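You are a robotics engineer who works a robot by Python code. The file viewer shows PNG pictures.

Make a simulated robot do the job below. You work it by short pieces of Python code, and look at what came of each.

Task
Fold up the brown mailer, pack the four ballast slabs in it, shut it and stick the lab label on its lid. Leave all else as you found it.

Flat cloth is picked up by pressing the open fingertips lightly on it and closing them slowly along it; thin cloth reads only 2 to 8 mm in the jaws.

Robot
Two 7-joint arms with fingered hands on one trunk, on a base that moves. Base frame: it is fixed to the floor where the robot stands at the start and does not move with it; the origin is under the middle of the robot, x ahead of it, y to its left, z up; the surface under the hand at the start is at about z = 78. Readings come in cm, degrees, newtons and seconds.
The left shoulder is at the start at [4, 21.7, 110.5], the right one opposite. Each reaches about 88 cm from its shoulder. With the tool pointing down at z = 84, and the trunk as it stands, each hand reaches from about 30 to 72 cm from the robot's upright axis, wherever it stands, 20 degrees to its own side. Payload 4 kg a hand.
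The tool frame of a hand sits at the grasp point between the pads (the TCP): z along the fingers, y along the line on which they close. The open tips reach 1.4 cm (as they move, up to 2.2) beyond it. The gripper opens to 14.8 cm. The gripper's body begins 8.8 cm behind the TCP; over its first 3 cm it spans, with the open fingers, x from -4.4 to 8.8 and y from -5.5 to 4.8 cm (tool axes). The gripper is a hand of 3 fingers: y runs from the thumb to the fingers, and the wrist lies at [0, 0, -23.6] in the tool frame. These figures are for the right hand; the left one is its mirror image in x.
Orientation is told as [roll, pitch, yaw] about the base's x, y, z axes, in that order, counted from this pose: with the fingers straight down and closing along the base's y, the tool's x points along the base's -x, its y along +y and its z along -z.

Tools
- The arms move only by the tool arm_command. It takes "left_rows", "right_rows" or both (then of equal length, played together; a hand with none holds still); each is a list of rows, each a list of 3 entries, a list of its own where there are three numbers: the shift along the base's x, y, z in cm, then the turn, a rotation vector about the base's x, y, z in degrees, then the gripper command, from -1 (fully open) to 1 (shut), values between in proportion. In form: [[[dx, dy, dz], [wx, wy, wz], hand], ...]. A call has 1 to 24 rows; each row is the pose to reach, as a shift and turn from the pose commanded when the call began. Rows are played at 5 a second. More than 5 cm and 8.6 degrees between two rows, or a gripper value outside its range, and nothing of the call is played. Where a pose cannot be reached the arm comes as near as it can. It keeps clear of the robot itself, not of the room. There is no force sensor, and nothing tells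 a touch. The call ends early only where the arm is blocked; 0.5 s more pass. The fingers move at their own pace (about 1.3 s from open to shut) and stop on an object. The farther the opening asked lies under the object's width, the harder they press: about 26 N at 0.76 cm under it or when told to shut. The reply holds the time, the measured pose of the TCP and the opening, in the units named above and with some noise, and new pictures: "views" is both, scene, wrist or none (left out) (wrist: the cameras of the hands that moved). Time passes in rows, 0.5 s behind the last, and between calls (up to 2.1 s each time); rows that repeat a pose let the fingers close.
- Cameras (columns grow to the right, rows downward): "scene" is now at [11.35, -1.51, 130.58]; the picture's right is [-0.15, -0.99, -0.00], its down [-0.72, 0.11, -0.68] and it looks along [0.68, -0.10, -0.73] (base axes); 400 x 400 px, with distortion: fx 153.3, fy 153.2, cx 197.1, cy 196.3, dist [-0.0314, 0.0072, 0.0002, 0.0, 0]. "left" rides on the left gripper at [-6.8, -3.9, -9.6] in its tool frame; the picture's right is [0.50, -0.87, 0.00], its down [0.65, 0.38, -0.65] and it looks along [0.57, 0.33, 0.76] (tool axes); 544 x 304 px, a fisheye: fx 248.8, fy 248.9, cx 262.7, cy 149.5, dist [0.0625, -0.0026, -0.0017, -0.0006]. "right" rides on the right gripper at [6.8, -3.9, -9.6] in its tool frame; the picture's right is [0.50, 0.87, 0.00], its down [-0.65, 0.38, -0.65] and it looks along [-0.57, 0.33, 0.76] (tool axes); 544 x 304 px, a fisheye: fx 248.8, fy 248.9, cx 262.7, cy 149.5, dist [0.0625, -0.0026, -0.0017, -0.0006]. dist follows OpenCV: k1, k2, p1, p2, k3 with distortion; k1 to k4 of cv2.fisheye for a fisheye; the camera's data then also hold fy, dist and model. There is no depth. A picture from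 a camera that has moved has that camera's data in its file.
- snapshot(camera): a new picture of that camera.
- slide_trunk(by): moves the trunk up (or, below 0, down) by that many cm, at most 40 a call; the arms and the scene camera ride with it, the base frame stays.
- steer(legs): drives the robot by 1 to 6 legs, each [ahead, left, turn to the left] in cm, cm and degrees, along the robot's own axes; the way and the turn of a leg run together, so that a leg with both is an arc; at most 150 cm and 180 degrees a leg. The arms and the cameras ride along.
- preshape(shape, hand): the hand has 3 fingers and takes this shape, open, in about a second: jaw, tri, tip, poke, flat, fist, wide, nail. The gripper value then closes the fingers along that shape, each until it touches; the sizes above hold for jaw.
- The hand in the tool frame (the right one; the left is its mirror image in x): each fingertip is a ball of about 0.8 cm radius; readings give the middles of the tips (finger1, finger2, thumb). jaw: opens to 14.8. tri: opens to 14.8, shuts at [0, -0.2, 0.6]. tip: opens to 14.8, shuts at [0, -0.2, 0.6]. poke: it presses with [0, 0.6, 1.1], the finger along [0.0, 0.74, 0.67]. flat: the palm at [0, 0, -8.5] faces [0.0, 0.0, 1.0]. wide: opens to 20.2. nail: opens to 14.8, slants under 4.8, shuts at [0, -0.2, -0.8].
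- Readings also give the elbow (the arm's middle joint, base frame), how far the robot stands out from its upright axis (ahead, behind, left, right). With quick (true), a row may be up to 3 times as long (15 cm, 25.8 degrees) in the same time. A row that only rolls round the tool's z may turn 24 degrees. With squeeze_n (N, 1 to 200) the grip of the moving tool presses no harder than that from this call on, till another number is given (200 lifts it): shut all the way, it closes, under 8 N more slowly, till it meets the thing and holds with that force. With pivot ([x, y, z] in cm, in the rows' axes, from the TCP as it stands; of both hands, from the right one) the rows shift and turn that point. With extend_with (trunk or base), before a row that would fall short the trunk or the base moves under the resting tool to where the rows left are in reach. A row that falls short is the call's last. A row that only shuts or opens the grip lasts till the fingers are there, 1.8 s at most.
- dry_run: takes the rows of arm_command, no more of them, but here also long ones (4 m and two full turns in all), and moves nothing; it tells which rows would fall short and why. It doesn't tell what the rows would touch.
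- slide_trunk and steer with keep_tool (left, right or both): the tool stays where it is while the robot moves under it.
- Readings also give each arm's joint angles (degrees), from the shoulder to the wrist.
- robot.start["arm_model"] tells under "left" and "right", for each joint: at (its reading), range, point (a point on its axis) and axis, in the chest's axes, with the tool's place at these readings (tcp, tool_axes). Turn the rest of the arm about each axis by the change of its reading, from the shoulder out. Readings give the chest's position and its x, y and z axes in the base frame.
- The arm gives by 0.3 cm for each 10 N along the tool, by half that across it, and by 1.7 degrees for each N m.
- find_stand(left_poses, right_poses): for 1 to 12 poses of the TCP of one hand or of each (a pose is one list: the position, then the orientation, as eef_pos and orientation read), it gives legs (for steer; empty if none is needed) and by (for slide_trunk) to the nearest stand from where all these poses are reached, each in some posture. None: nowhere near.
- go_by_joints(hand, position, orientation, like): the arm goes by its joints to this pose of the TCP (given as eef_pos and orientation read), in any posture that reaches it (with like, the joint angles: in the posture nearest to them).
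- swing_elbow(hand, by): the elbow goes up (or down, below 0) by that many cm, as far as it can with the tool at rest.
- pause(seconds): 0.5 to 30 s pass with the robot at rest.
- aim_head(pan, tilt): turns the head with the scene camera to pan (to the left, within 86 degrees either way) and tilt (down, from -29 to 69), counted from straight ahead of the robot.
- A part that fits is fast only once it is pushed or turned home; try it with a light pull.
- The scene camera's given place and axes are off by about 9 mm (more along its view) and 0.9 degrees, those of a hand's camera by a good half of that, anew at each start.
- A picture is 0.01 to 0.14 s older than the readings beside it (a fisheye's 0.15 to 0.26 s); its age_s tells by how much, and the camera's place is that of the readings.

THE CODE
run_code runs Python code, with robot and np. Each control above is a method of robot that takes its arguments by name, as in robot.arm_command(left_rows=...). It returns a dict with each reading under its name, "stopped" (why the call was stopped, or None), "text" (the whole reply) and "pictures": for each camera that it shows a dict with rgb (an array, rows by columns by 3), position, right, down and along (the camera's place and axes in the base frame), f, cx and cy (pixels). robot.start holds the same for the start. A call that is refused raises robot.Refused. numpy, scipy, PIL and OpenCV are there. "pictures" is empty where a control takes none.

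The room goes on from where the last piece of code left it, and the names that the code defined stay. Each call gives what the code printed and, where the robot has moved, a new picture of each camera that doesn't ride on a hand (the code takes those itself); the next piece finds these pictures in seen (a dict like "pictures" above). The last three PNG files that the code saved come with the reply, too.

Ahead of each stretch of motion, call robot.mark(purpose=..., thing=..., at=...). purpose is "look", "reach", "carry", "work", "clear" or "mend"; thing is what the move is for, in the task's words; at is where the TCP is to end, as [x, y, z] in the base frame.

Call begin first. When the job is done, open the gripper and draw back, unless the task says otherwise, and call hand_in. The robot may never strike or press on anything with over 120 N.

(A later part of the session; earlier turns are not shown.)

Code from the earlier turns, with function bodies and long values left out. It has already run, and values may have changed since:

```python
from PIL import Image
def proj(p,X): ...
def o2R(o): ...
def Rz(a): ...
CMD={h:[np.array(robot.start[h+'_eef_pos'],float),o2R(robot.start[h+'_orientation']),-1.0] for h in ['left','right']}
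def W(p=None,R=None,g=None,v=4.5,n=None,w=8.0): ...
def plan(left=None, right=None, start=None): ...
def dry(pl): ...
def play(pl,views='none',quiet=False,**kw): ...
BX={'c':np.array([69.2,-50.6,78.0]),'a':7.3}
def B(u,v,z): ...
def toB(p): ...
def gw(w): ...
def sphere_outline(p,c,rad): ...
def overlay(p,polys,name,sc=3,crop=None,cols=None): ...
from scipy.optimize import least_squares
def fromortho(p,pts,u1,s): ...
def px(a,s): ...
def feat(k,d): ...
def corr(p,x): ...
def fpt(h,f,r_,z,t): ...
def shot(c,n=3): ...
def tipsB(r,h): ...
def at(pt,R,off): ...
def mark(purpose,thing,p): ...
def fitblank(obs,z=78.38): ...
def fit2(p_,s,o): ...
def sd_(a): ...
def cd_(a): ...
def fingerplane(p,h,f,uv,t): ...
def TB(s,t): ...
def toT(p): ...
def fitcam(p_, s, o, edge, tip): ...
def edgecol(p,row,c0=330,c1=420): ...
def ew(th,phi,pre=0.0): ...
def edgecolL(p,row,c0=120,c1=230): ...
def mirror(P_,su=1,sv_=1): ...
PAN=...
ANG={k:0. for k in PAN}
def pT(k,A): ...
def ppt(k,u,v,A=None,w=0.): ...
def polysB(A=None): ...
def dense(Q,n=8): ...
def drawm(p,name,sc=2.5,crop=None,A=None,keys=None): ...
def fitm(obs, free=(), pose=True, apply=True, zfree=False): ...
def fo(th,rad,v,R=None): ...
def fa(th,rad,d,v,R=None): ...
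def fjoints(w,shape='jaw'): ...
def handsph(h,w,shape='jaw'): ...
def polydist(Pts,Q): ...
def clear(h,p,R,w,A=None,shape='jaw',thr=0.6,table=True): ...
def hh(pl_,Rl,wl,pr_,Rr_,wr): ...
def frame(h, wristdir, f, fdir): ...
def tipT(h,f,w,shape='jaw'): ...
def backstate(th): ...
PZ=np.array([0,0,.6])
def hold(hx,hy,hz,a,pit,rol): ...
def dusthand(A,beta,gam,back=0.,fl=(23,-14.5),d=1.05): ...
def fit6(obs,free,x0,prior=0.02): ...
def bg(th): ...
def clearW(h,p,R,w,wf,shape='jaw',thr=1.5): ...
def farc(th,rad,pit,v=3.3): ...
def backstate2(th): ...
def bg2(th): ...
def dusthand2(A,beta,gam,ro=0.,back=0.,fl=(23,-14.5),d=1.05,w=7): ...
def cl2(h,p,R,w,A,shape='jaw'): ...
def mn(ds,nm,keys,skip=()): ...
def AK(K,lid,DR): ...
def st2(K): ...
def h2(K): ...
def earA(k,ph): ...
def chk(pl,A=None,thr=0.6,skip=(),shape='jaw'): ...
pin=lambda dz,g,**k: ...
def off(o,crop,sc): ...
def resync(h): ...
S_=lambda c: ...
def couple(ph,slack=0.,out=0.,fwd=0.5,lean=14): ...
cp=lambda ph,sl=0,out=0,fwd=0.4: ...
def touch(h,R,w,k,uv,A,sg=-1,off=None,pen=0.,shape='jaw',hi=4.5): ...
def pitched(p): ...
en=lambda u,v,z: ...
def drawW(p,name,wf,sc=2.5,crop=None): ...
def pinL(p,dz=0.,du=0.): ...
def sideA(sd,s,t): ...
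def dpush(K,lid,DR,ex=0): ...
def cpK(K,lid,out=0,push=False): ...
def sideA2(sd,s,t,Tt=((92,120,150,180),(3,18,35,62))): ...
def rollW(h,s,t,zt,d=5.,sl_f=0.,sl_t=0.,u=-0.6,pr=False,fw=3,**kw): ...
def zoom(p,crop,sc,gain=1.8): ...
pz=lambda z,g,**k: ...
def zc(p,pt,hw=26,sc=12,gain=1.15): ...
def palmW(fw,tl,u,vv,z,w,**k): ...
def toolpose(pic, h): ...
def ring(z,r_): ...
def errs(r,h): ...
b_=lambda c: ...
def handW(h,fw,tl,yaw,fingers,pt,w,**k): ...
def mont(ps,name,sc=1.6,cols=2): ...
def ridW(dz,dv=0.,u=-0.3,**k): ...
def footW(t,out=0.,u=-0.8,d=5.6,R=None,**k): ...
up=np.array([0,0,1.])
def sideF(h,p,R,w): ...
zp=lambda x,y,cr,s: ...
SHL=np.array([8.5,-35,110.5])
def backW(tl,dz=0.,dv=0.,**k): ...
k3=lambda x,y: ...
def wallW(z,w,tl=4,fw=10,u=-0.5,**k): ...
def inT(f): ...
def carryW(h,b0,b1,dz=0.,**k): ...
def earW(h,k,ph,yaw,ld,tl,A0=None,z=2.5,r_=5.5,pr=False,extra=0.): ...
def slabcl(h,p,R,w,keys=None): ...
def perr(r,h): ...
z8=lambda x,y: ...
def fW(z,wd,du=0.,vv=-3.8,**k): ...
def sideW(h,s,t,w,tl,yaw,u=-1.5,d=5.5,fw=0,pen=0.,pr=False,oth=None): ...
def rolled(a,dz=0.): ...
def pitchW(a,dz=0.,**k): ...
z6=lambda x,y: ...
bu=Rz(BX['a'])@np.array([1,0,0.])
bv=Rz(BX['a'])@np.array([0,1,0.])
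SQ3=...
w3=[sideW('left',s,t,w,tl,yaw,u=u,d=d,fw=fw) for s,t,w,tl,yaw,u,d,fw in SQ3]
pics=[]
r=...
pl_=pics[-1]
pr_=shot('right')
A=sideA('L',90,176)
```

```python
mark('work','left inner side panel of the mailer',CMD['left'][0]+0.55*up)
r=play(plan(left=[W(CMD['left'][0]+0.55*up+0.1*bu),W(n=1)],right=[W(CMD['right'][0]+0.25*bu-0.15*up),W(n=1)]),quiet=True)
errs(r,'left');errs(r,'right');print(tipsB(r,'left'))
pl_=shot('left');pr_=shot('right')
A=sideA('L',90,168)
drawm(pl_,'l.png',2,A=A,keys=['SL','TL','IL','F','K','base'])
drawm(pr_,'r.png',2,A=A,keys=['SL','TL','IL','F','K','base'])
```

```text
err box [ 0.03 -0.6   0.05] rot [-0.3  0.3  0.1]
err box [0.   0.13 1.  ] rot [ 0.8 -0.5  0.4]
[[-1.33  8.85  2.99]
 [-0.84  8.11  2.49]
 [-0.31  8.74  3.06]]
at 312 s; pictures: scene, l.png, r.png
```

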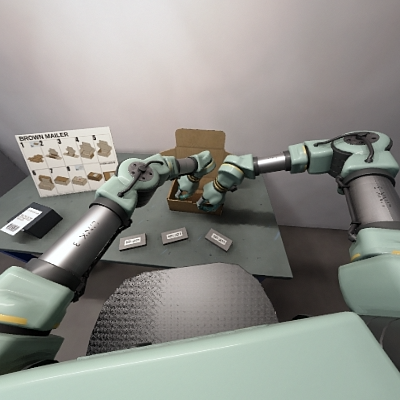

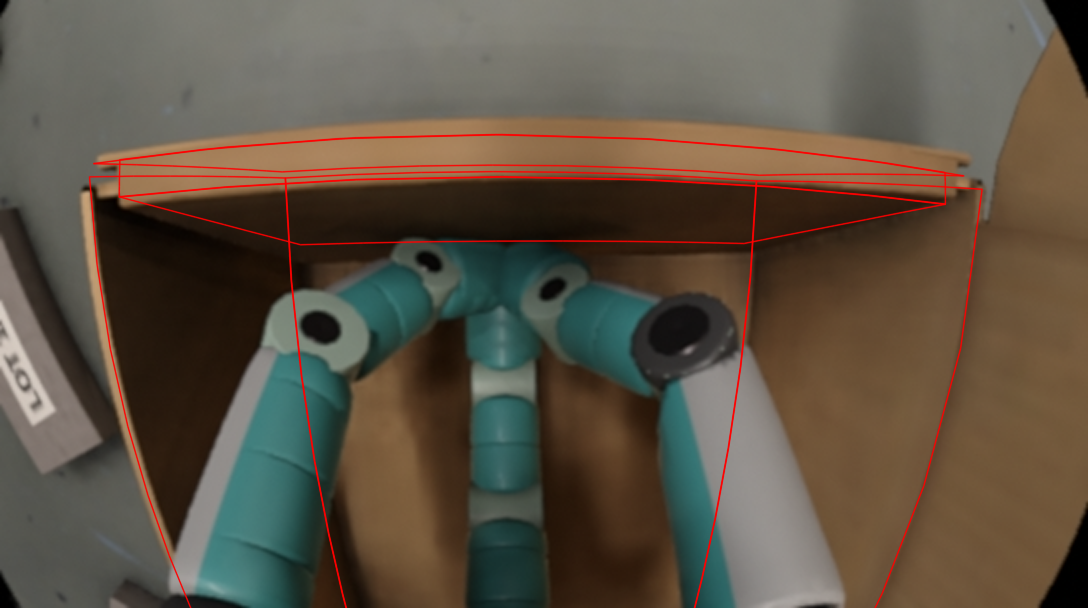

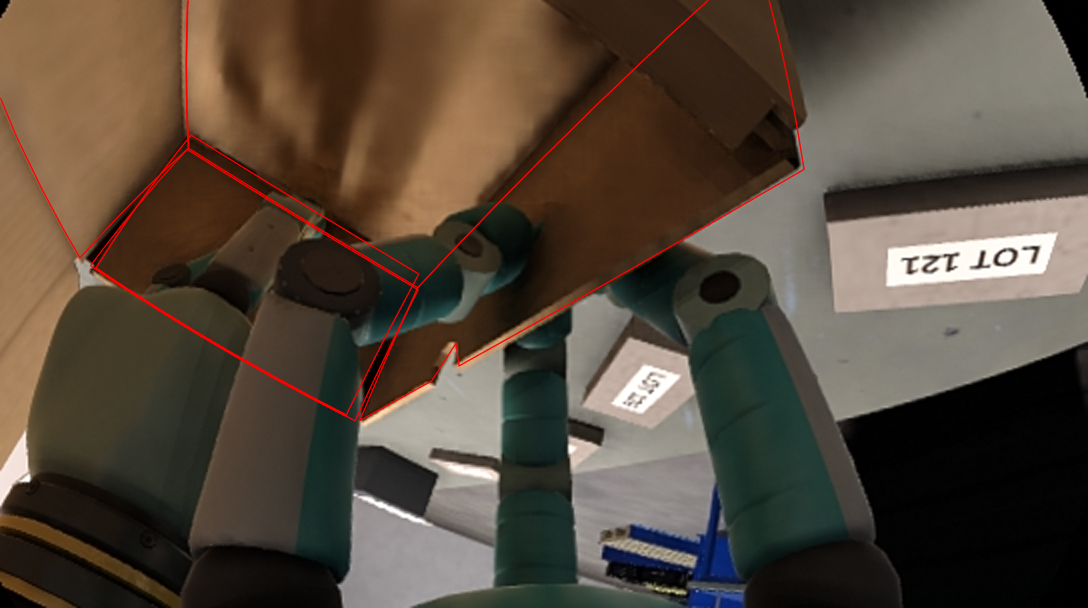

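```python
pl_=shot('left',8);pr_=shot('right',8)
a=zoom(pl_,(30,60,200,160),6,2.2);b=zoom(pl_,(335,60,505,160),6,2.2)
Image.fromarray(np.vstack([a,b])).save('z.png')
Image.fromarray(zoom(pr_,(20,40,220,160),6,2.6)).save('z2.png')
Image.fromarray(zoom(pr_,(250,0,420,110),6,2.6)).save('z3.png')
```

```text
at 312 s; pictures: z.png, z2.png, z3.png
```

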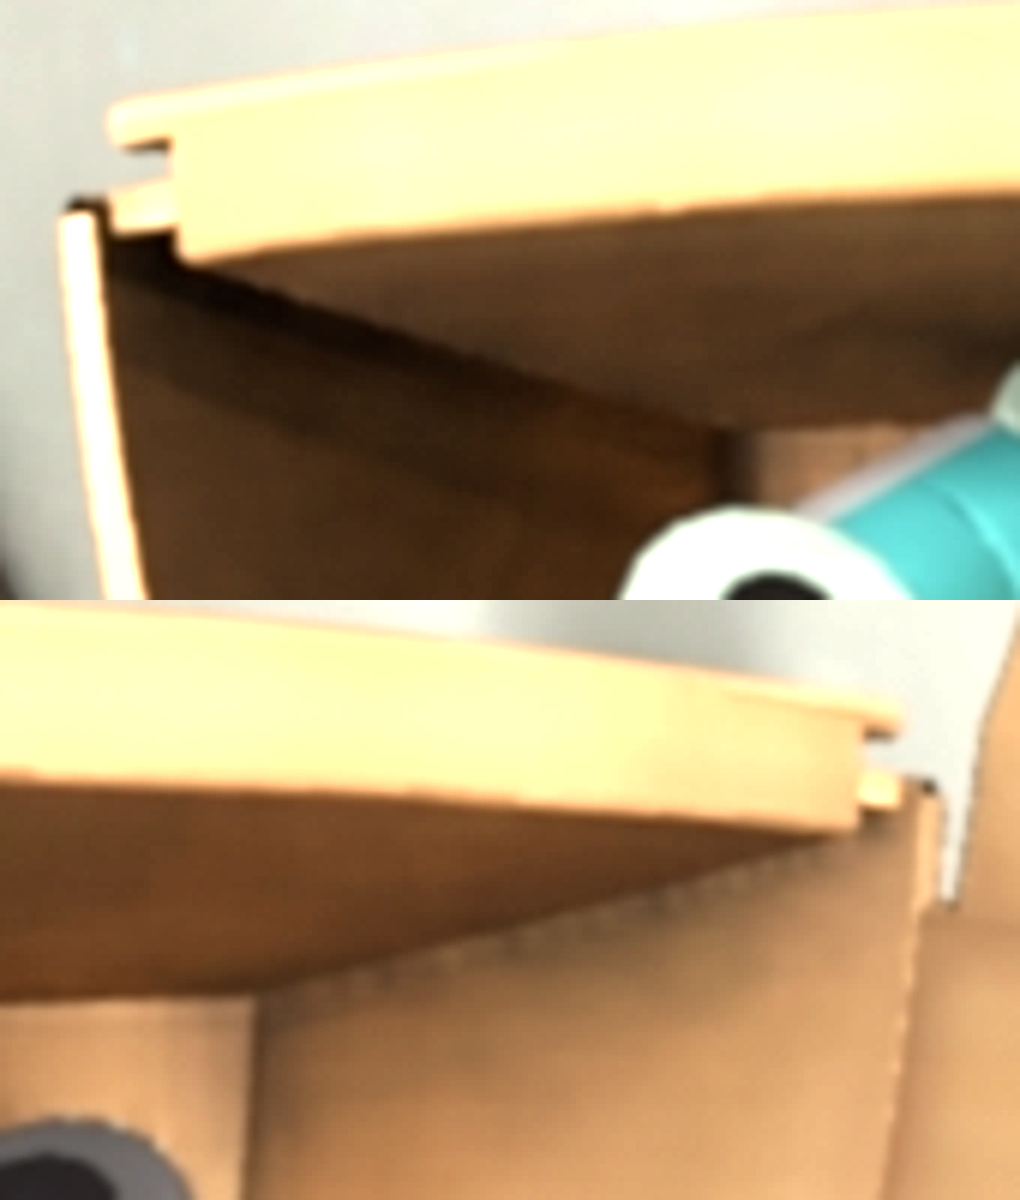

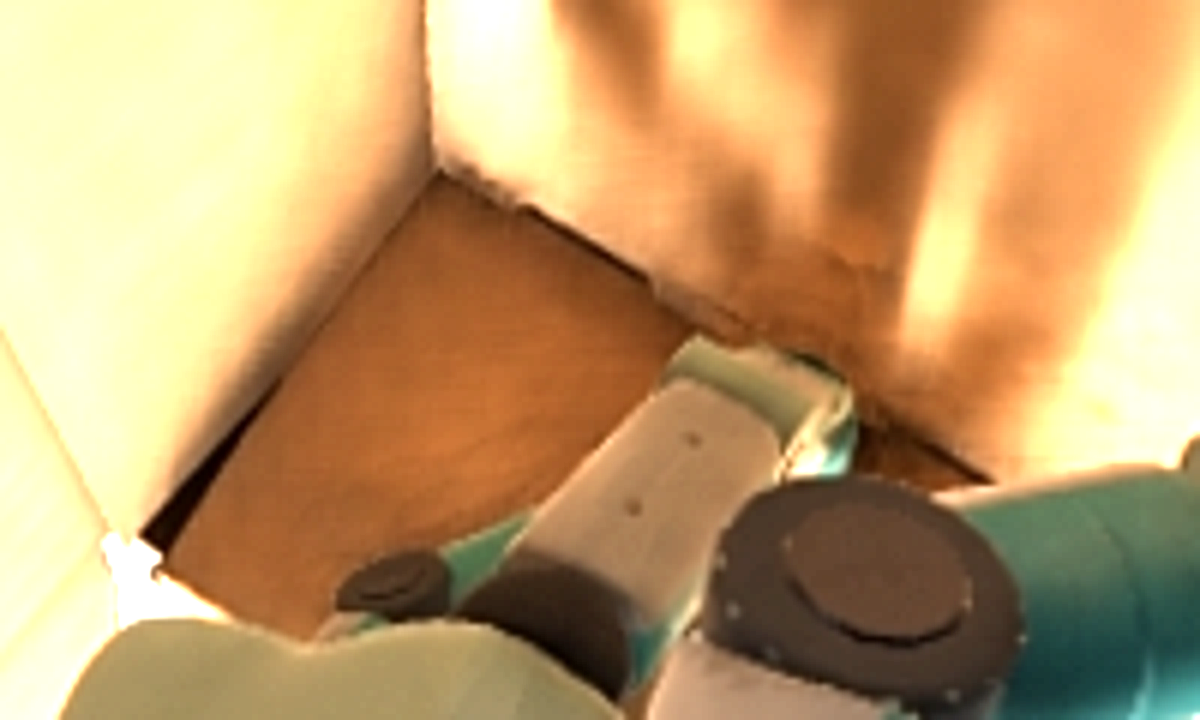

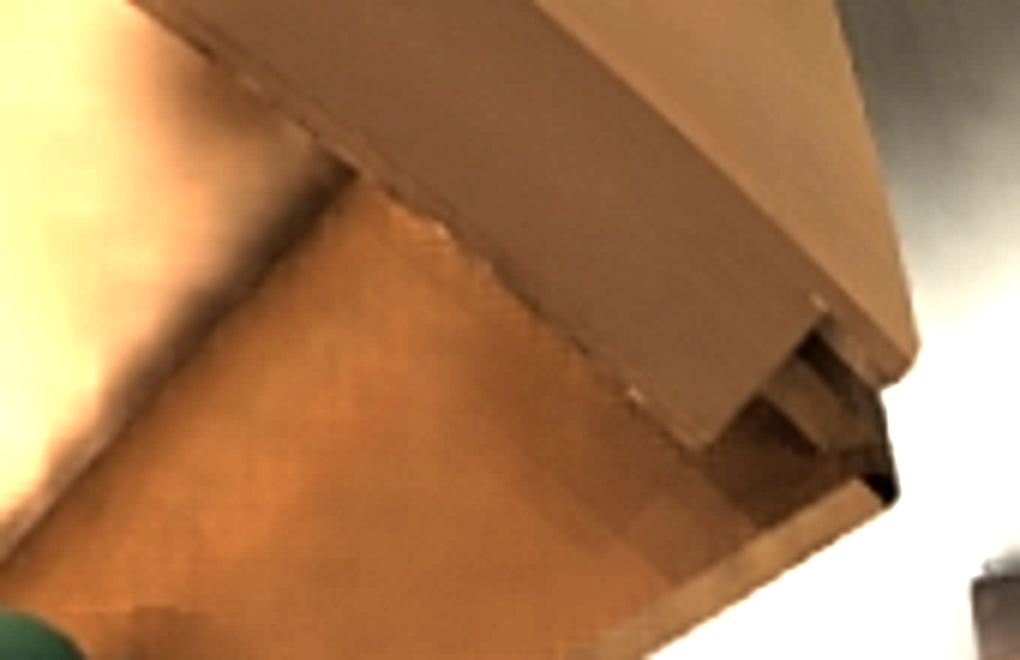

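```python
print({k:PAN[k][3] for k in ['F','K','SL','TL','IL','FEL','KEL','lid','tuck','DL']})
def fitw(obs,free=(),apply=False,A0=None,pw=0.05):
    free=list(free);c0=BX['c'].copy();a0=BX['a'];A0=dict(A0 or ANG)
    def f(q):
        A=dict(A0);A.update(zip(free,q[3:3+len(free)]));e=[];dz=q[3+len(free):]
        for i,(p_,o) in enumerate(obs):
            X=np.array([ppt(k,u,v,A,w) for k,u,v,w,_ in o])@Rz(a0+q[2]).T+c0+[q[0],q[1],dz[i]]
            e+=list((proj(p_,X)-np.array([x[4] for x in o])+0.5).ravel())
        e+=list(q[:3]*pw)+list((dz-0.1)/0.2)+[(q[3+i]-A0[k])*0.02 for i,k in enumerate(free)]
        return np.array(e)
    so=least_squares(f,[0,0,0]+[A0[k] for k in free]+[0.1]*len(obs),loss='soft_l1');q=so.x
    print('pose',c0[:2]+q[:2],round(a0+q[2],2),dict(zip(free,np.round(q[3:3+len(free)],1).tolist())),'dz',q[3+len(free):],'res',np.round(so.fun[:-3-len(obs)-len(free)],1))
    A=dict(A0);A.update(zip(free,q[3:3+len(free)]))
    if apply: BX['c']=c0+[q[0],q[1],0];BX['a']=a0+q[2];ANG.update(A)
    return A
```

```text
{'F': [(-7.7, -11.55), (-15.97, -11.55), (-15.97, -1.1), (-14.9, 0), (-15.97, 1.1), (-15.97, 11.55), (-7.7, 11.55)], 'K': [(7.7, -11.55), (16.1, -11.55), (16.1, 11.55), (7.7, 11.55)], 'SL': [(-7.8, 11.75), (-7.8, 20.1), (7.8, 20.1), (7.8, 11.75)], 'TL': [(-7.2, 20.1), (-7.2, 20.7), (7.2, 20.7), (7.2, 20.1)], 'IL': [(-7.2, 20.7), (-7.13, 28.9), (7.13, 28.9), (7.2, 20.7)], 'FEL': [(-8.0, 11.55), (-8.0, 18.3), (-8.4, 18.7), (-14.2, 18.7), (-15.45, 16.3), (-15.8, 11.55)], 'KEL': [(8.0, 11.55), (8.0, 18.3), (8.4, 18.7), (14.2, 18.7), (15.45, 16.3), (15.8, 11.55)], 'lid': [(16.1, -10.8), (31.2, -10.8), (31.2, 10.8), (16.1, 10.8)], 'tuck': [(31.2, -10.3), (37.5, -10.3), (38.9, -8.9), (38.9, 8.9), (37.5, 10.3), (31.2, 10.3)], 'DL': [(16.3, 10.8), (16.6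, 12.2), (17.3, 13.6), (19.5, 15.9), (22.9, 18.2), (28.0, 18.2), (30.6, 10.8)]}
at 312 s; pictures: none, as the robot has not moved
```

```python
oL=[('IL',-7.13,28.9,-.125,(150.8,131.3)),('IL',7.13,28.9,-.125,(377.5,125.8)),('IL',-7.2,20.7,-.125,(60.5,103.7)),('IL',7.2,20.7,-.125,(477.5,98.3)),
    ('F',-15.97,11.55,0,(43.3,95.3)),('K',16.1,11.55,0,(489.7,92.2)),('SL',-7.8,20.1,0,(48.3,80.3)),('SL',7.8,20.1,0,(485.8,79.7))]
oR=[('IL',5.5,29.2,-.125,(108.3,74.5)),('IL',2.6,29.2,-.125,(128.3,86.7)),('F',-15.97,-11.55,0,(250+877/6,490/6)),('K',16.1,11.55,0.1,(20+140/6,40+538/6)),('F',-14.9,0,0,(227.5,172))]
A1=fitw([(pl_,oL),(pr_,oR)],['F','K','SL','TL','IL'],A0=sideA('L',90,165))
print(np.round(ppt('IL',0,29.2,A1),2),np.round(ppt('IL',0,20.7,A1),2))
pp=np.array(r['left_eef_pos']);print(np.round([toB(pp+o2R(r['left_orientation'])@tipT('left',f,0)) for f in ('f1','f2','th')],2))
```

```text
pose [ 67.49 -59.32] -9.73 {'F': 86.6, 'K': 87.4, 'SL': 88.8, 'TL': 80.9, 'IL': 85.3} dz [0.06 0.19] res [ 1.2 -0.6 -1.9  0.3 -0.3 -3.   0.3  0.  -0.7 -2.   0.  -0.9 -0.2  0.2 -0.7  1.3 -2.3 -1.8  0.5 -0.2  4.3 -3.3 -2.   3.2 -1.6  0.4]
[0.   9.14 0.54] [ 0.   11.34  8.76]
[[-1.28  8.96  3.03]
 [-0.54  7.9   2.53]
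 [ 0.1   8.97  3.14]]
at 312 s; pictures: none, as the robot has not moved
```

```python
A1=fitw([(pl_,oL),(pr_,oR)],['F','K','SL','TL','IL'],A0=sideA('L',90,165),apply=True)
ANG.update(FEL=90,KEL=90,SR=88,TR=62,IR=102)
Lp=[handW('left',fw,-28,60,None,(-0.6,v,z),0) for fw,v,z in ((5,8.5,1.8),(5,9.3,2.6),(5,10.1,2.6))]
res=[]
for u in (-3,-2,-1,0,1):
  for v in (-5,-4,-3,-2):
    for tl in (14,18,22,26):
      for fw in (0,8,14,20):
        for yaw in (36,66,96):
            x=handW('right',fw,tl,yaw,None,(u,v,1.5),0)
            c1=min(hh(l['p'],l['R'],0,x['p'],x['R'],0)[0] for l in Lp[:1])
            if c1<0.6: continue
            ds,nn=cl2('right',x['p'],x['R'],0,ANG)
            c2=mn(ds,nn,['F','K','SR','TR','IR','DR','lid'])
            res.append((min(c1,c2[0]+0.3),c1,c2,u,v,tl,fw,yaw))
res.sort(key=lambda x:-x[0])
for x in res[:25]: print(x)
print(hh(CMD['left'][0],CMD['left'][1],0,CMD['right'][0],CMD['right'][1],0.3))
```

```text
pose [ 67.49 -59.32] -9.73 {'F': 86.6, 'K': 87.4, 'SL': 88.8, 'TL': 80.9, 'IL': 85.3} dz [0.06 0.19] res [ 1.2 -0.6 -1.9  0.3 -0.3 -3.   0.3  0.  -0.7 -2.   0.  -0.9 -0.2  0.2 -0.7  1.3 -2.3 -1.8  0.5 -0.2  4.3 -3.3 -2.   3.2 -1.6  0.4]
(0.5, 0.9, (0.2, 'IR:body'), 0, -3, 26, 20, 66)
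(0.4, 0.6, (0.1, 'TR:body'), 0, -3, 26, 20, 36)
(0.4, 0.7, (0.1, 'IR:body'), 1, -5, 22, 0, 66)
(0.3, 0.7, (-0.0, 'F:body'), -2, -3, 22, 20, 96)
(0.3, 0.8, (0.0, 'F:body'), -2, -3, 26, 14, 66)
(0.3, 1.0, (-0.0, 'IR:body'), -1, -4, 22, 20, 66)
(0.3, 1.4, (-0.0, 'F:body'), -1, -3, 26, 20, 66)
(0.19999999999999998, 0.8, (-0.1, 'IR:body'), -3, -5, 22, 8, 66)
(0.09999999999999998, 0.7, (-0.2, 'IR:body'), -3, -4, 26, 0, 66)
(0.09999999999999998, 0.7, (-0.2, 'IR:body'), -2, -4, 26, 0, 66)
(0.09999999999999998, 0.6, (-0.2, 'TR:body'), -1, -5, 18, 20, 66)
(0.09999999999999998, 0.8, (-0.2, 'IR:body'), -1, -4, 26, 0, 66)
(0.09999999999999998, 1.0, (-0.2, 'IR:body'), 0, -4, 26, 0, 66)
(0.09999999999999998, 1.2, (-0.2, 'IR:body'), 1, -4, 26, 0, 66)
(0.0, 1.3, (-0.3, 'TR:body'), -3, -4, 26, 8, 66)
(0.0, 1.0, (-0.3, 'TR:body'), -2, -4, 26, 8, 66)
(0.0, 0.6, (-0.3, 'F:f1L3'), -2, -3, 26, 14, 36)
(0.0, 0.6, (-0.3, 'F:f1L3'), -1, -5, 18, 20, 36)
(0.0, 1.0, (-0.3, 'F:body'), -1, -4, 22, 20, 36)
(0.0, 0.8, (-0.3, 'TR:body'), -1, -4, 26, 8, 66)
(0.0, 0.7, (-0.3, 'TR:body'), 0, -4, 26, 8, 66)
(0.0, 0.7, (-0.3, 'TR:body'), 1, -4, 26, 8, 66)
(-0.10000000000000003, 1.0, (-0.4, 'TR:thL3'), -2, -4, 26, 8, 36)
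(-0.10000000000000003, 1.5, (-0.4, 'IR:body'), -2, -4, 26, 14, 36)
(-0.10000000000000003, 1.1, (-0.4, 'TR:cam'), -2, -2, 26, 20, 96)
(2.0, 'wrist', 'wrist')
at 312 s; pictures: none, as the robot has not moved
```

```python
Lp=[handW('left',fw,tl,60,None,(u,v,z),0) for fw,tl,u,v,z in ((0,-20,0,8.5,2.0),(-2,-25,0.3,10.0,2.6))]
print([round(np.linalg.norm(l['p']-23.6*l['R'][:,2]-SHL),1) for l in Lp])
def ev(q):
    u,v,tl,fw,yaw=q
    x=handW('right',fw,tl,yaw,None,(u,v,1.5),0)
    c1=min(hh(l['p'],l['R'],0,x['p'],x['R'],0)[0] for l in Lp)
    ds,nn=cl2('right',x['p'],x['R'],0,ANG)
    return c1,mn(ds,nn,['F','K','SR','TR','IR','DR','lid'])
res=[]
for u in (-2,-1,0,1):
  for v in (-4,-3,-2,-1):
    for tl in (14,18,22,26):
      for fw in (4,10,16):
        for yaw in (56,66,80):
            c1,c2=ev((u,v,tl,fw,yaw));res.append((round(min(c1,c2[0]+0.6),1),c1,c2,u,v,tl,fw,yaw))
res.sort(key=lambda x:-x[0])
for x in res[:14]: print(x)
```

```text
[np.float64(64.2), np.float64(65.4)]
(1.7, 1.8, (1.1, 'TR:body'), -1, -4, 18, 10, 56)
(1.7, 1.8, (1.1, 'TR:body'), -1, -4, 18, 10, 66)
(1.6, 2.3, (1.0, 'IR:body'), 0, -4, 18, 16, 56)
(1.6, 1.9, (1.0, 'IR:body'), 1, -4, 18, 16, 56)
(1.5, 2.2, (0.9, 'F:f1L3'), -2, -4, 18, 10, 66)
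(1.5, 1.6, (0.9, 'F:body'), -1, -4, 14, 16, 66)
(1.5, 2.4, (0.9, 'IR:body'), 0, -4, 18, 16, 66)
(1.5, 1.9, (0.9, 'IR:body'), 1, -4, 18, 16, 66)
(1.4, 1.7, (0.8, 'SR:cam'), -2, -3, 22, 4, 56)
(1.4, 1.7, (0.8, 'TR:cam'), -2, -3, 22, 4, 66)
(1.4, 2.7, (0.8, 'TR:cam'), -2, -3, 22, 10, 66)
(1.4, 1.6, (0.8, 'IR:f1L2'), -1, -4, 14, 16, 80)
(1.4, 2.9, (0.8, 'F:body'), -1, -4, 18, 16, 66)
(1.4, 1.4, (0.8, 'SR:cam'), -1, -3, 22, 4, 56)
at 312 s; pictures: none, as the robot has not moved
```

```python
LP0=handW('left',4,-20,60,None,(-0.8,8.3,0.8),0,v=1.2)     # left pins the floor and holds the panel
Lp=[handW('left',fw,tl,60,None,(u,v,z),0) for fw,tl,u,v,z in ((4,-20,-0.8,8.05,1.4),(4,-25,-0.6,10.0,2.6))]
print([round(np.linalg.norm(l['p']-23.6*l['R'][:,2]-SHL),1) for l in Lp])
for q in [(-1.5,-4,18,12,66),(-1,-4,18,14,66),(-1,-4,20,12,66),(-1,-3.7,20,14,66),(-.5,-3.7,20,16,66)]: print(q,ev(q))
print(np.round(toB(CMD['right'][0]),2),np.round(toB(np.array(r['right_eef_pos'])),2),tipsB(r,'right'))
```

```text
[np.float64(62.1), np.float64(62.3)]
(-1.5, -4, 18, 12, 66) (0.9, (1.0, 'TR:body'))
(-1, -4, 18, 14, 66) (1.0, (1.0, 'IR:body'))
(-1, -4, 20, 12, 66) (1.5, (0.7, 'IR:body'))
(-1, -3.7, 20, 14, 66) (1.5, (0.8, 'TR:body'))
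(-0.5, -3.7, 20, 16, 66) (1.6, (0.8, 'IR:body'))
[-8.38 -3.95  5.25] [-8.38 -3.82  6.25] [[-8.63 -4.07  5.63]
 [-8.9  -3.08  5.87]
 [-7.45 -3.69  5.97]]
at 312 s; pictures: none, as the robot has not moved
```

```python
def pinW(z,u=-0.9,v=-3.7,w=0,tl=20,fw=14,yaw=66,**k): return handW('right',fw,tl,yaw,None,(u,v,z),w,**k)
p0,Rr0,_=CMD['right']
RW=[W(p0+1.0*up,Rr0,gw(3.5),n=2),W(n=1),W(p0+6.0*up-0.6*bv,Rr0,gw(3.5),v=3),pinW(11.6,-5.2,-5.0,w=1.5,tl=18,fw=10,yaw=78,v_=0) if False else handW('right',10,18,78,None,(-5.0,-4.8,11.3),1.5,v=3),
    handW('right',13,19,66,None,(-2.4,-4.4,7.5),0,v=3),pinW(2.2),pinW(1.2)]
st={'left':[Lp[0]['p'],Lp[0]['R'],1.],'right':CMD['right']}
pl=plan(left=[W()]*len(RW),right=RW,start=st)
chk(pl,thr=0.9,skip=('IL','base','table','FEL','KEL'))
d=dry(plan(left=[LP0]+[W()]*len(RW),right=[W()]+RW))
```

```text
0  right [-8.4 -4.   5.7] {'F:f1tip': 0.2, 'F:f2tip': 0.3, 'F:thtip': 0.4, 'F:f1L1': 0.6, 'F:f2L1': 0.8}
1  right [-8.4 -4.   6.2] {'F:f1tip': 0.6, 'F:f2tip': 0.8}
2  right [-8.4 -4.   6.2] {'F:f1tip': 0.6, 'F:f2tip': 0.8}
3  right [-8.4 -4.3  8.7] {'F:f1tip': 0.4, 'F:f2tip': 0.7, 'F:f1L1': 0.8}
4  right [-8.4 -4.6 11.2] {'F:f1tip': 0.8} HH(1.8, 'wrist', 'body')
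5  right [-6.7 -4.8 11.6] {'F:f1tip': 0.9} HH(0.9, 'wrist', 'body')
6  HH(0.1, 'wrist', 'body')
7  HH(0.2, 'wrist', 'body')
8  HH(0.3, 'wrist', 'body')
9  HH(1.0, 'body', 'f2L2')
10  HH(1.4, 'body', 'f2L3')
11  HH(1.5, 'wrist', 'wrist')
14 rows; right hand would fall short: row 9 (row 9: the arm would meet the other arm; short by 1.1 cm and 4.0 degrees; another posture of the arm reaches the last pose; with extend_with the robot looks for a place from which the rows are in reach)
left fingertips at the last pose, as now bent (base frame): [[67.4, -50.7, 78.8], [67.7, -51.6, 78.4], [68.4, -51.1, 78.9]]
right fingertips at the last pose, as now bent (base frame): [[65.5, -63.0, 79.3], [65.9, -62.2, 79.6], [66.7, -63.4, 79.5]]
at 312 s; pictures: scene
```

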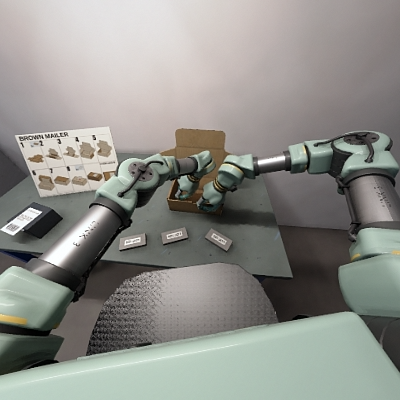

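```python
RW=[W(p0+1.0*up,Rr0,gw(3.5),n=2),W(n=1),W(p0+6.2*up-1.9*bv+0.1*bu,Rr0,gw(3.5),v=3),handW('right',12,21,78,None,(-4.8,-7.0,11.3),1.5,v=3),
    handW('right',14,21,66,None,(-2.3,-5.7,7.0),0,v=3),pinW(2.2,v=-3.8),pinW(1.2)]
pl=plan(left=[W()]*len(RW),right=RW,start=st)
chk(pl,thr=0.9,skip=('IL','base','table','FEL','KEL'))
d=dry(plan(left=[LP0]+[W()]*len(RW),right=[W()]+RW))
```

```text
0  right [-8.4 -4.   5.7] {'F:f1tip': 0.2, 'F:f2tip': 0.3, 'F:thtip': 0.4, 'F:f1L1': 0.6, 'F:f2L1': 0.8}
1  right [-8.4 -4.   6.2] {'F:f1tip': 0.6, 'F:f2tip': 0.8}
2  right [-8.4 -4.   6.2] {'F:f1tip': 0.6, 'F:f2tip': 0.8}
3  right [-8.3 -4.9  8.8] {'F:f1tip': 0.4, 'F:f2tip': 0.7, 'F:f1L1': 0.7}
9  HH(1.7, 'body', 'f2L2')
10  HH(1.5, 'body', 'f2L3')
11  HH(1.5, 'wrist', 'wrist')
14 rows; every row is in reach
left fingertips at the last pose, as now bent (base frame): [[67.4, -50.7, 78.8], [67.7, -51.6, 78.4], [68.4, -51.1, 78.9]]
right fingertips at the last pose, as now bent (base frame): [[65.5, -63.0, 79.3], [65.9, -62.2, 79.6], [66.7, -63.4, 79.5]]
at 312 s; pictures: scene
```

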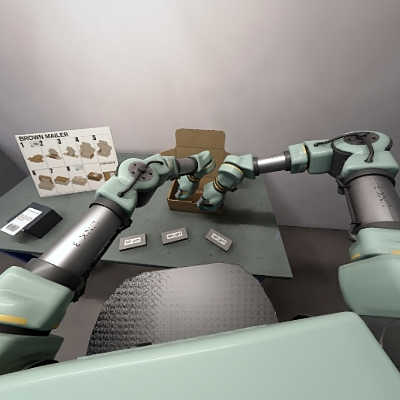

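```python
mark('work','left inner side panel of the mailer',LP0['p'])
r=play(plan(left=[LP0,W(n=1)]),quiet=True)
errs(r,'left');errs(r,'right');print(tipsB(r,'left'))
pl_=shot('left');pr_=shot('right')
drawm(pl_,'l.png',2,keys=['SL','TL','IL','F','K','base'])
drawm(pr_,'r.png',2,keys=['SL','TL','IL','F','K','base','SR','TR','IR'])
```

```text
err box [ 0.13 -0.13  0.56] rot [0.2 0.1 0.2]
err box [0.   0.12 1.  ] rot [ 0.8 -0.6  0.3]
[[-1.37  8.6   1.47]
 [-1.02  7.62  1.09]
 [-0.4   8.31  1.49]]
at 313 s; pictures: scene, l.png, r.png
```

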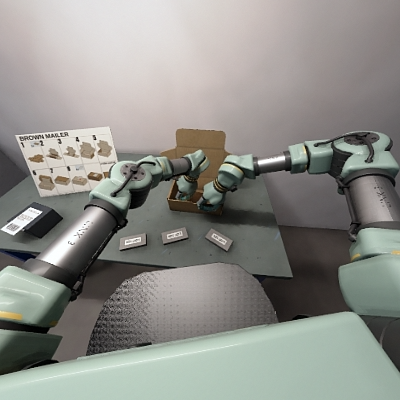

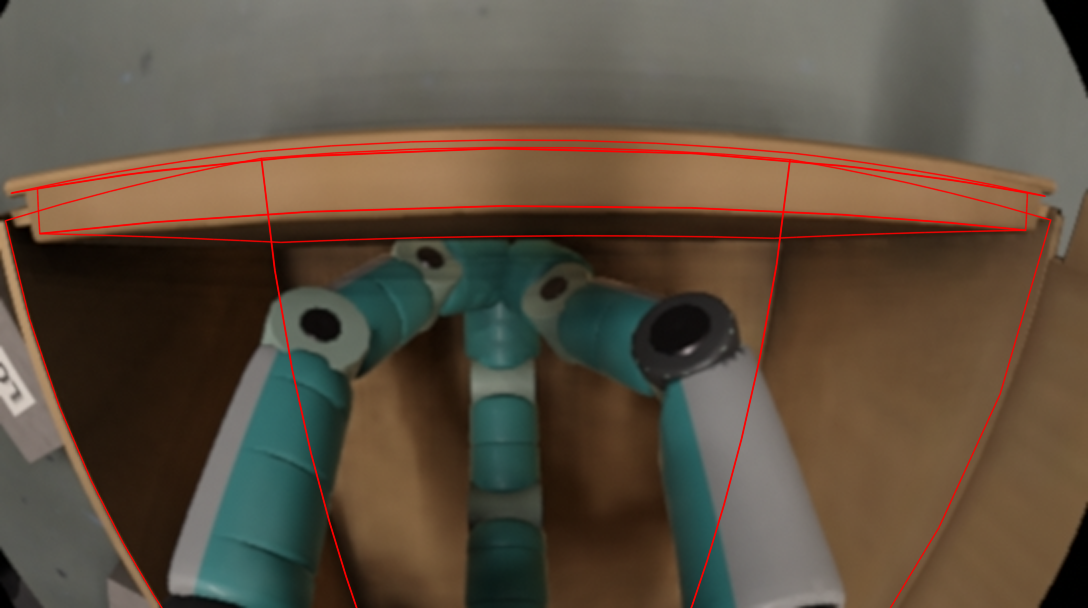

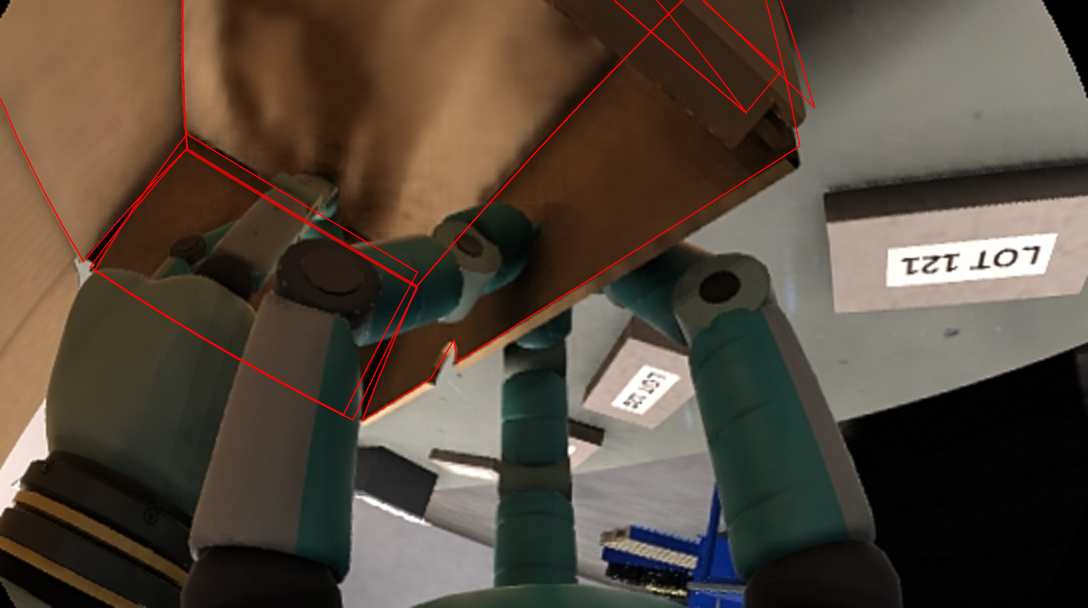

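```python
RW=[W(p0+1.0*up-0.1*bu,Rr0,gw(3.5),n=2),W(n=1),W(p0+6.2*up-1.9*bv-0.15*bu,Rr0,gw(3.5),v=3),handW('right',12,21,78,None,(-4.8,-7.0,11.3),1.5,v=3),
    handW('right',14,21,66,None,(-2.3,-5.7,7.0),0,v=3),pinW(2.2,v=-3.8),pinW(1.0)]
mark('reach','floor of the mailer (hold it down)',RW[-1]['p'])
r=play(plan(right=RW))
errs(r,'left');errs(r,'right');print(tipsB(r,'right'))
pl_=shot('left');pr_=shot('right')
drawm(pl_,'l.png',2,keys=['SL','TL','IL','F','K','base'])
drawm(pr_,'r.png',2,keys=['SL','TL','IL','F','K','base','SR','TR','IR'])
```

```text
t 315.9 stopped None
  left [ 68.17 -51.38  79.89] [-13.9, -15.4, 113.1] w 0.0 err [ 0.14 -0.18  0.53] 0.4 ('J', [87.5, -13.1, -118.2, 41.1, -117.9, 95.9, 42.7], 'elb', [44.4, -42.1, 110.64])
  right [ 65.79 -63.12  79.87] [-5.7, -24.0, 60.2] w 0.0 err [-0.02 -0.13  0.32] 0.5 ('J', [90.2, 33.9, -113.0, 96.0, -119.0, 52.3, 92.8], 'elb', [46.34, -92.7, 112.28])
err box [ 0.17 -0.16  0.53] rot [0.3 0.1 0.3]
err box [ 0.   -0.13  0.32] rot [ 0.2 -0.4  0.2]
[[-1.47 -4.12  1.06]
 [-1.1  -3.31  1.52]
 [-0.45 -4.04  1.4 ]]
at 316 s; pictures: scene, l.png, r.png
```

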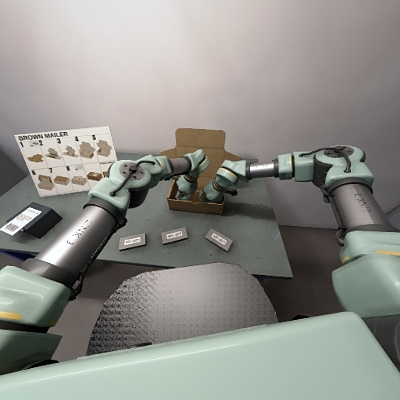

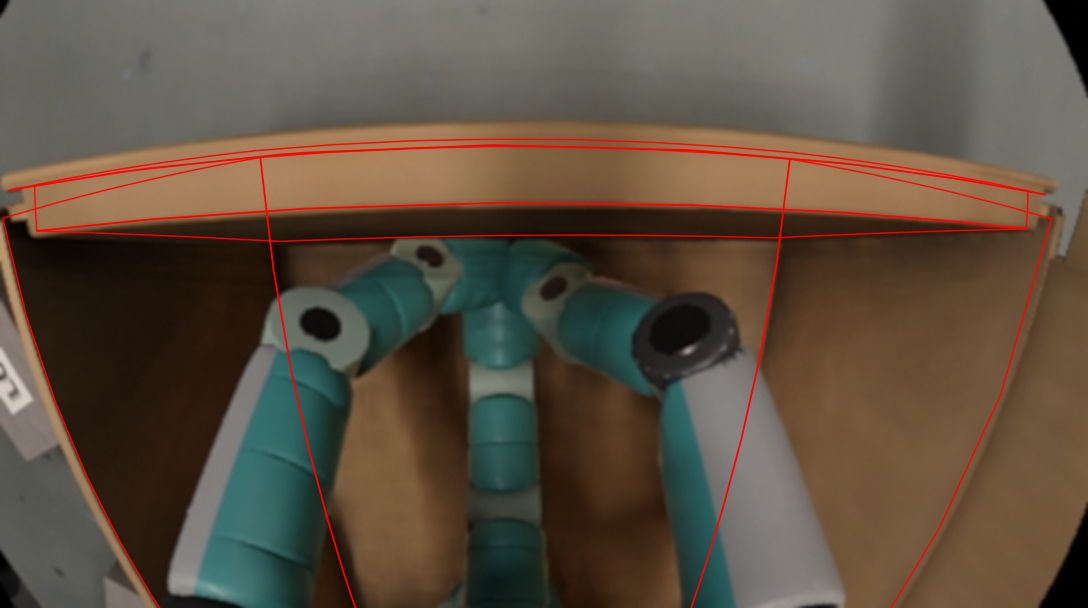

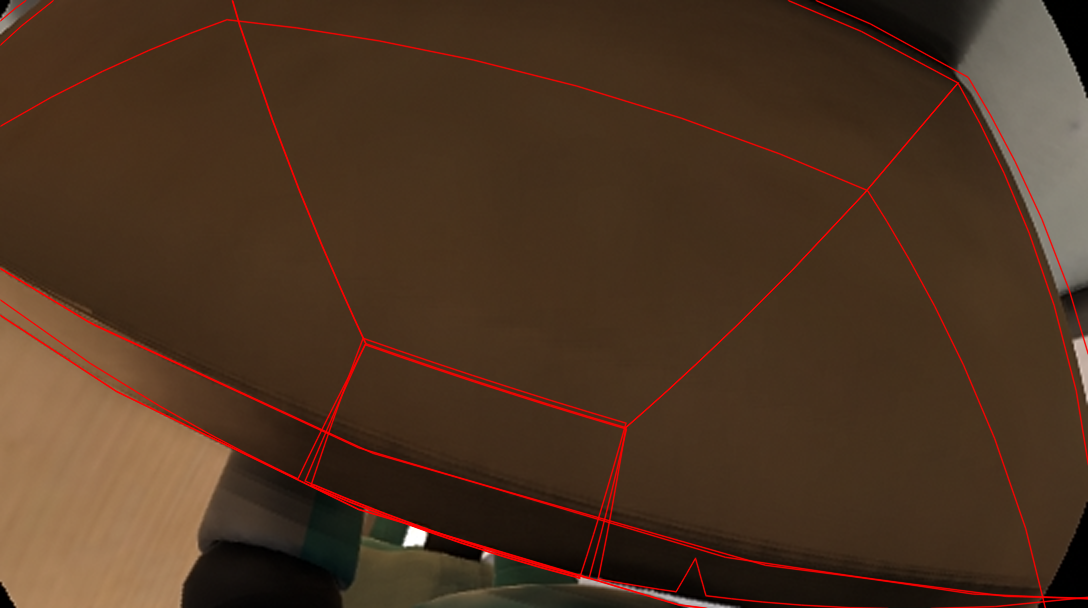

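```python
def lp(v,z,tl,u=-0.8,**k): return handW('left',4,tl,60,None,(u,v,z),0,**k)
def pzB(r,h): return toB(np.array(r[h+'_eef_pos'])+o2R(r[h+'_orientation'])@PZ)
mark('work','left inner side panel of the mailer',lp(9.9,2.5,-25)['p'])
r=play(plan(left=[lp(8.4,1.3,-21),lp(8.9,1.9,-23),lp(9.5,2.4,-24)],right=[pinW(0.3,v=-3.8),pinW(-0.1,v=-3.9),pinW(-0.1,v=-4.1)]),quiet=True)
errs(r,'left');errs(r,'right');print(np.round(pzB(r,'left'),2),np.round(pzB(r,'right'),2))
pl_=shot('left')
drawm(pl_,'l.png',2,keys=['SL','TL','IL','F','K','base'])
```

```text
err box [-0.16 -0.85 -0.13] rot [-0.4  0.2 -0.1]
err box [0.07 0.31 1.41] rot [ 0.1 -0.9  0.3]
[-0.96  8.64  2.27] [-0.83 -3.79  1.32]
at 317 s; pictures: scene, l.png
```

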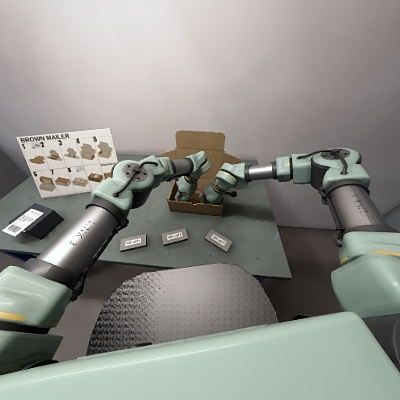

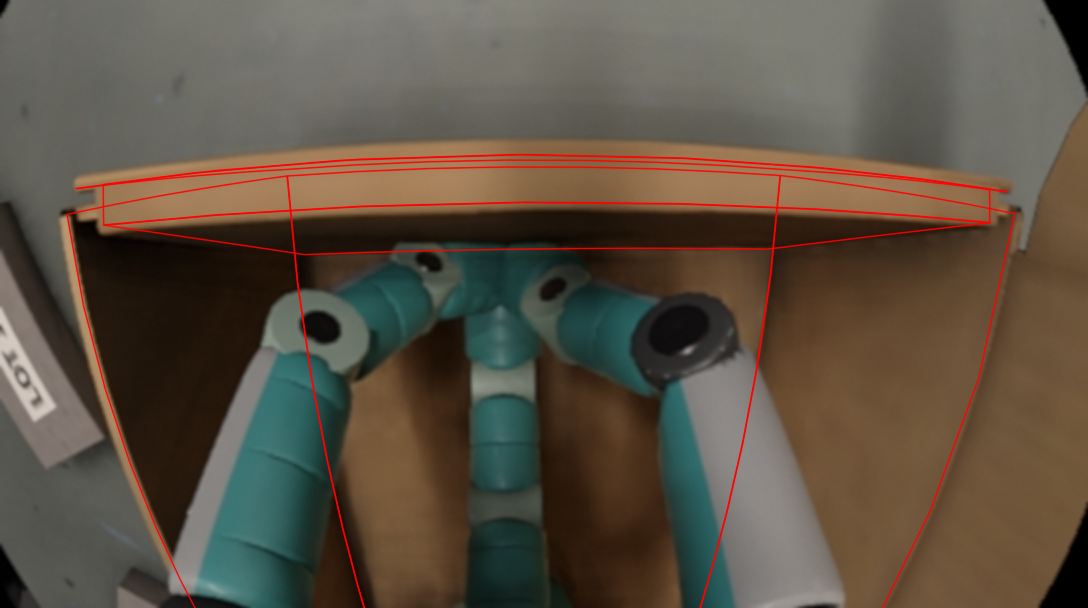

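```python
def rep(r):
    print('L',np.round(pzB(r,'left'),2),'R',np.round(pzB(r,'right'),2),end=' ');errs(r,'left');errs(r,'right')
r=play(plan(left=[lp(9.9,3.0,-25)],right=[pinW(-0.2,v=-4.25)]),quiet=True);rep(r)
pl_=shot('left')
drawm(pl_,'l.png',2,keys=['SL','TL','IL','F','K','base'])
Image.fromarray(zoom(pl_,(120,60,420,160),4,2.2)).save('z.png')
```

```text
L [-1.12  9.09  3.03] R [-0.82 -3.8   1.31] err box [-0.31 -0.81  0.04] rot [-0.7  0.5  0.2]
err box [0.07 0.45 1.5 ] rot [ 0.1 -0.9  0.3]
at 318 s; pictures: scene, l.png, z.png
```

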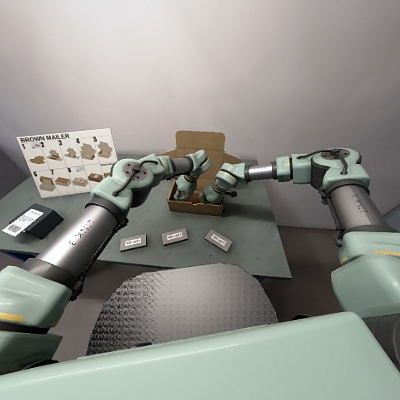

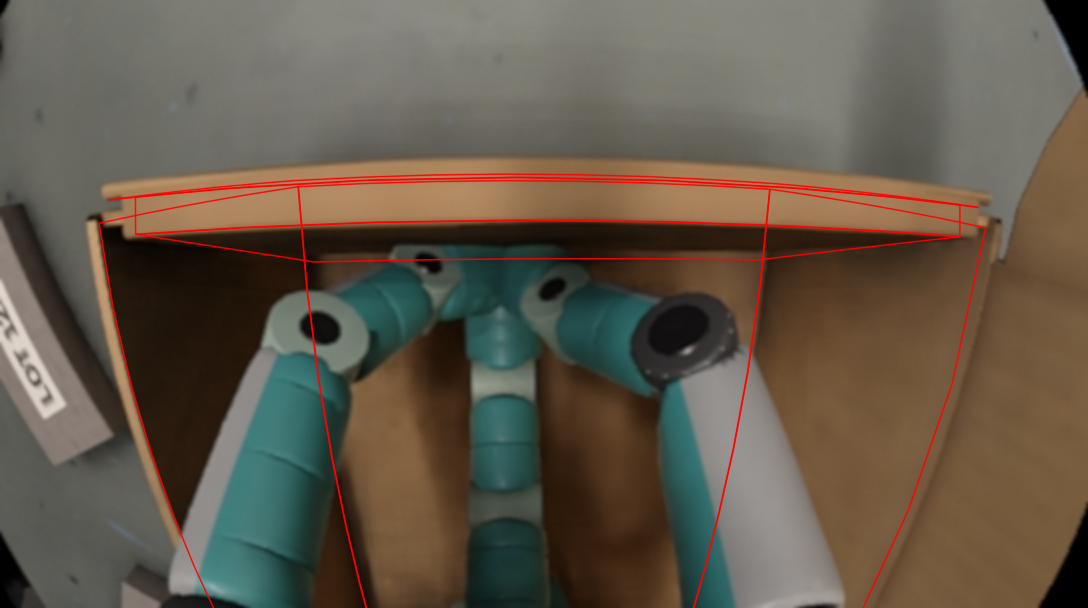

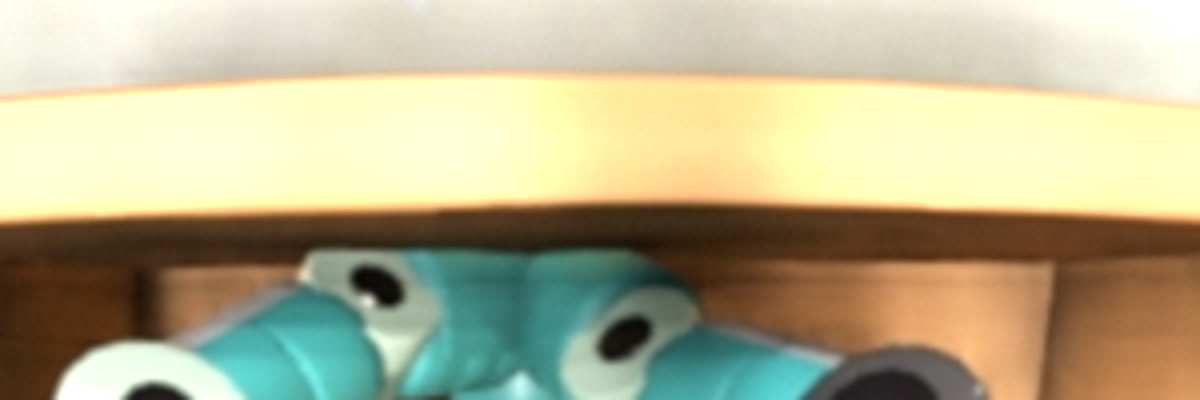

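```python
r=play(plan(left=[lp(9.1,2.2,-25),lp(8.8,1.45,-25),lp(9.5,1.6,-25),lp(10.05,1.85,-26)],right=[pinW(-0.2,v=-4.1),pinW(-0.2,v=-4.0),pinW(-0.35,v=-4.25),pinW(-0.45,v=-4.45)]),quiet=True);rep(r)
pl_=shot('left')
drawm(pl_,'l.png',2,keys=['SL','TL','IL','F','K','base'])
Image.fromarray(zoom(pl_,(120,60,420,160),4,2.2)).save('z.png')
```

```text
L [-0.95  9.22  1.8 ] R [-0.81 -3.83  1.3 ] err box [-0.14 -0.83 -0.05] rot [-0.6  0.4  0.2]
err box [0.09 0.61 1.74] rot [ 0.1 -1.   0.5]
at 319 s; pictures: scene, l.png, z.png
```

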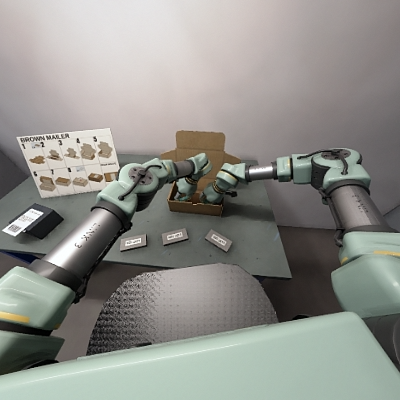

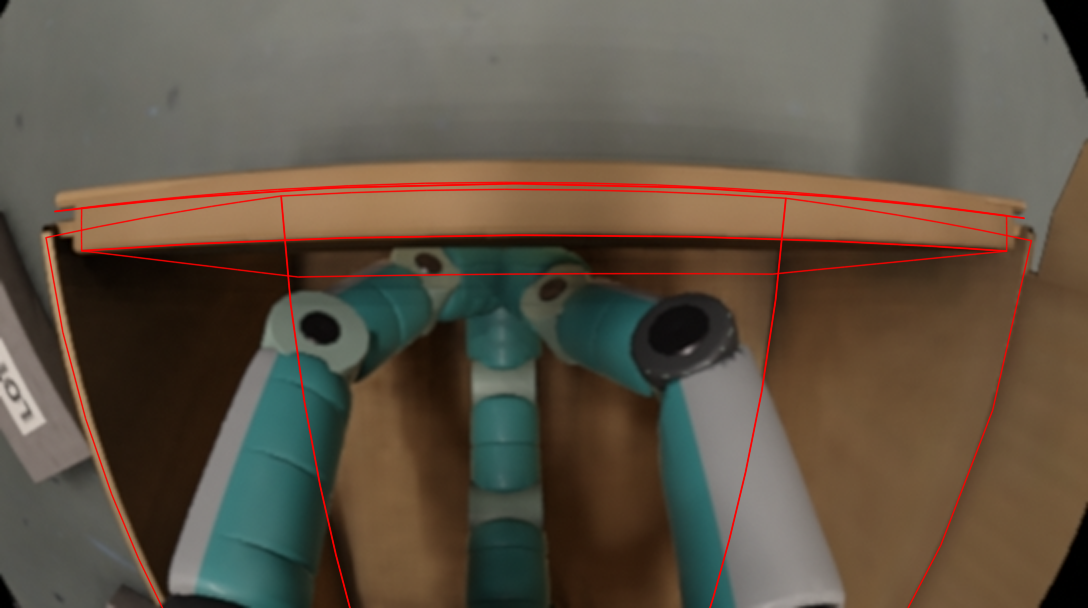

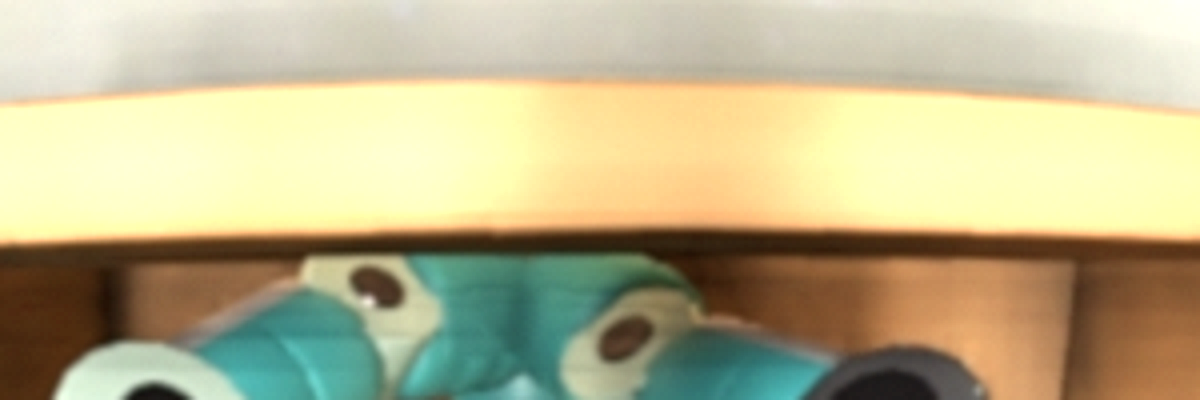

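```python
r=play(plan(left=[lp(10.6,2.05,-27,v_=0) if False else lp(10.6,2.05,-27),lp(10.95,2.15,-28)]),quiet=True);rep(r)
pl_=shot('left')
A=dict(ANG);A.update(TL=80,IL=100)
drawm(pl_,'l.png',2,A=A,keys=['SL','TL','IL','F','K','base'])
Image.fromarray(zoom(pl_,(120,60,420,160),4,2.2)).save('z.png')
```

```text
L [-1.01  9.78  2.06] R [-0.85 -4.    1.22] err box [-0.2  -1.17 -0.09] rot [-0.5  0.5  0.5]
err box [0.04 0.45 1.66] rot [ 0.1 -1.   0.5]
at 321 s; pictures: scene, l.png, z.png
```

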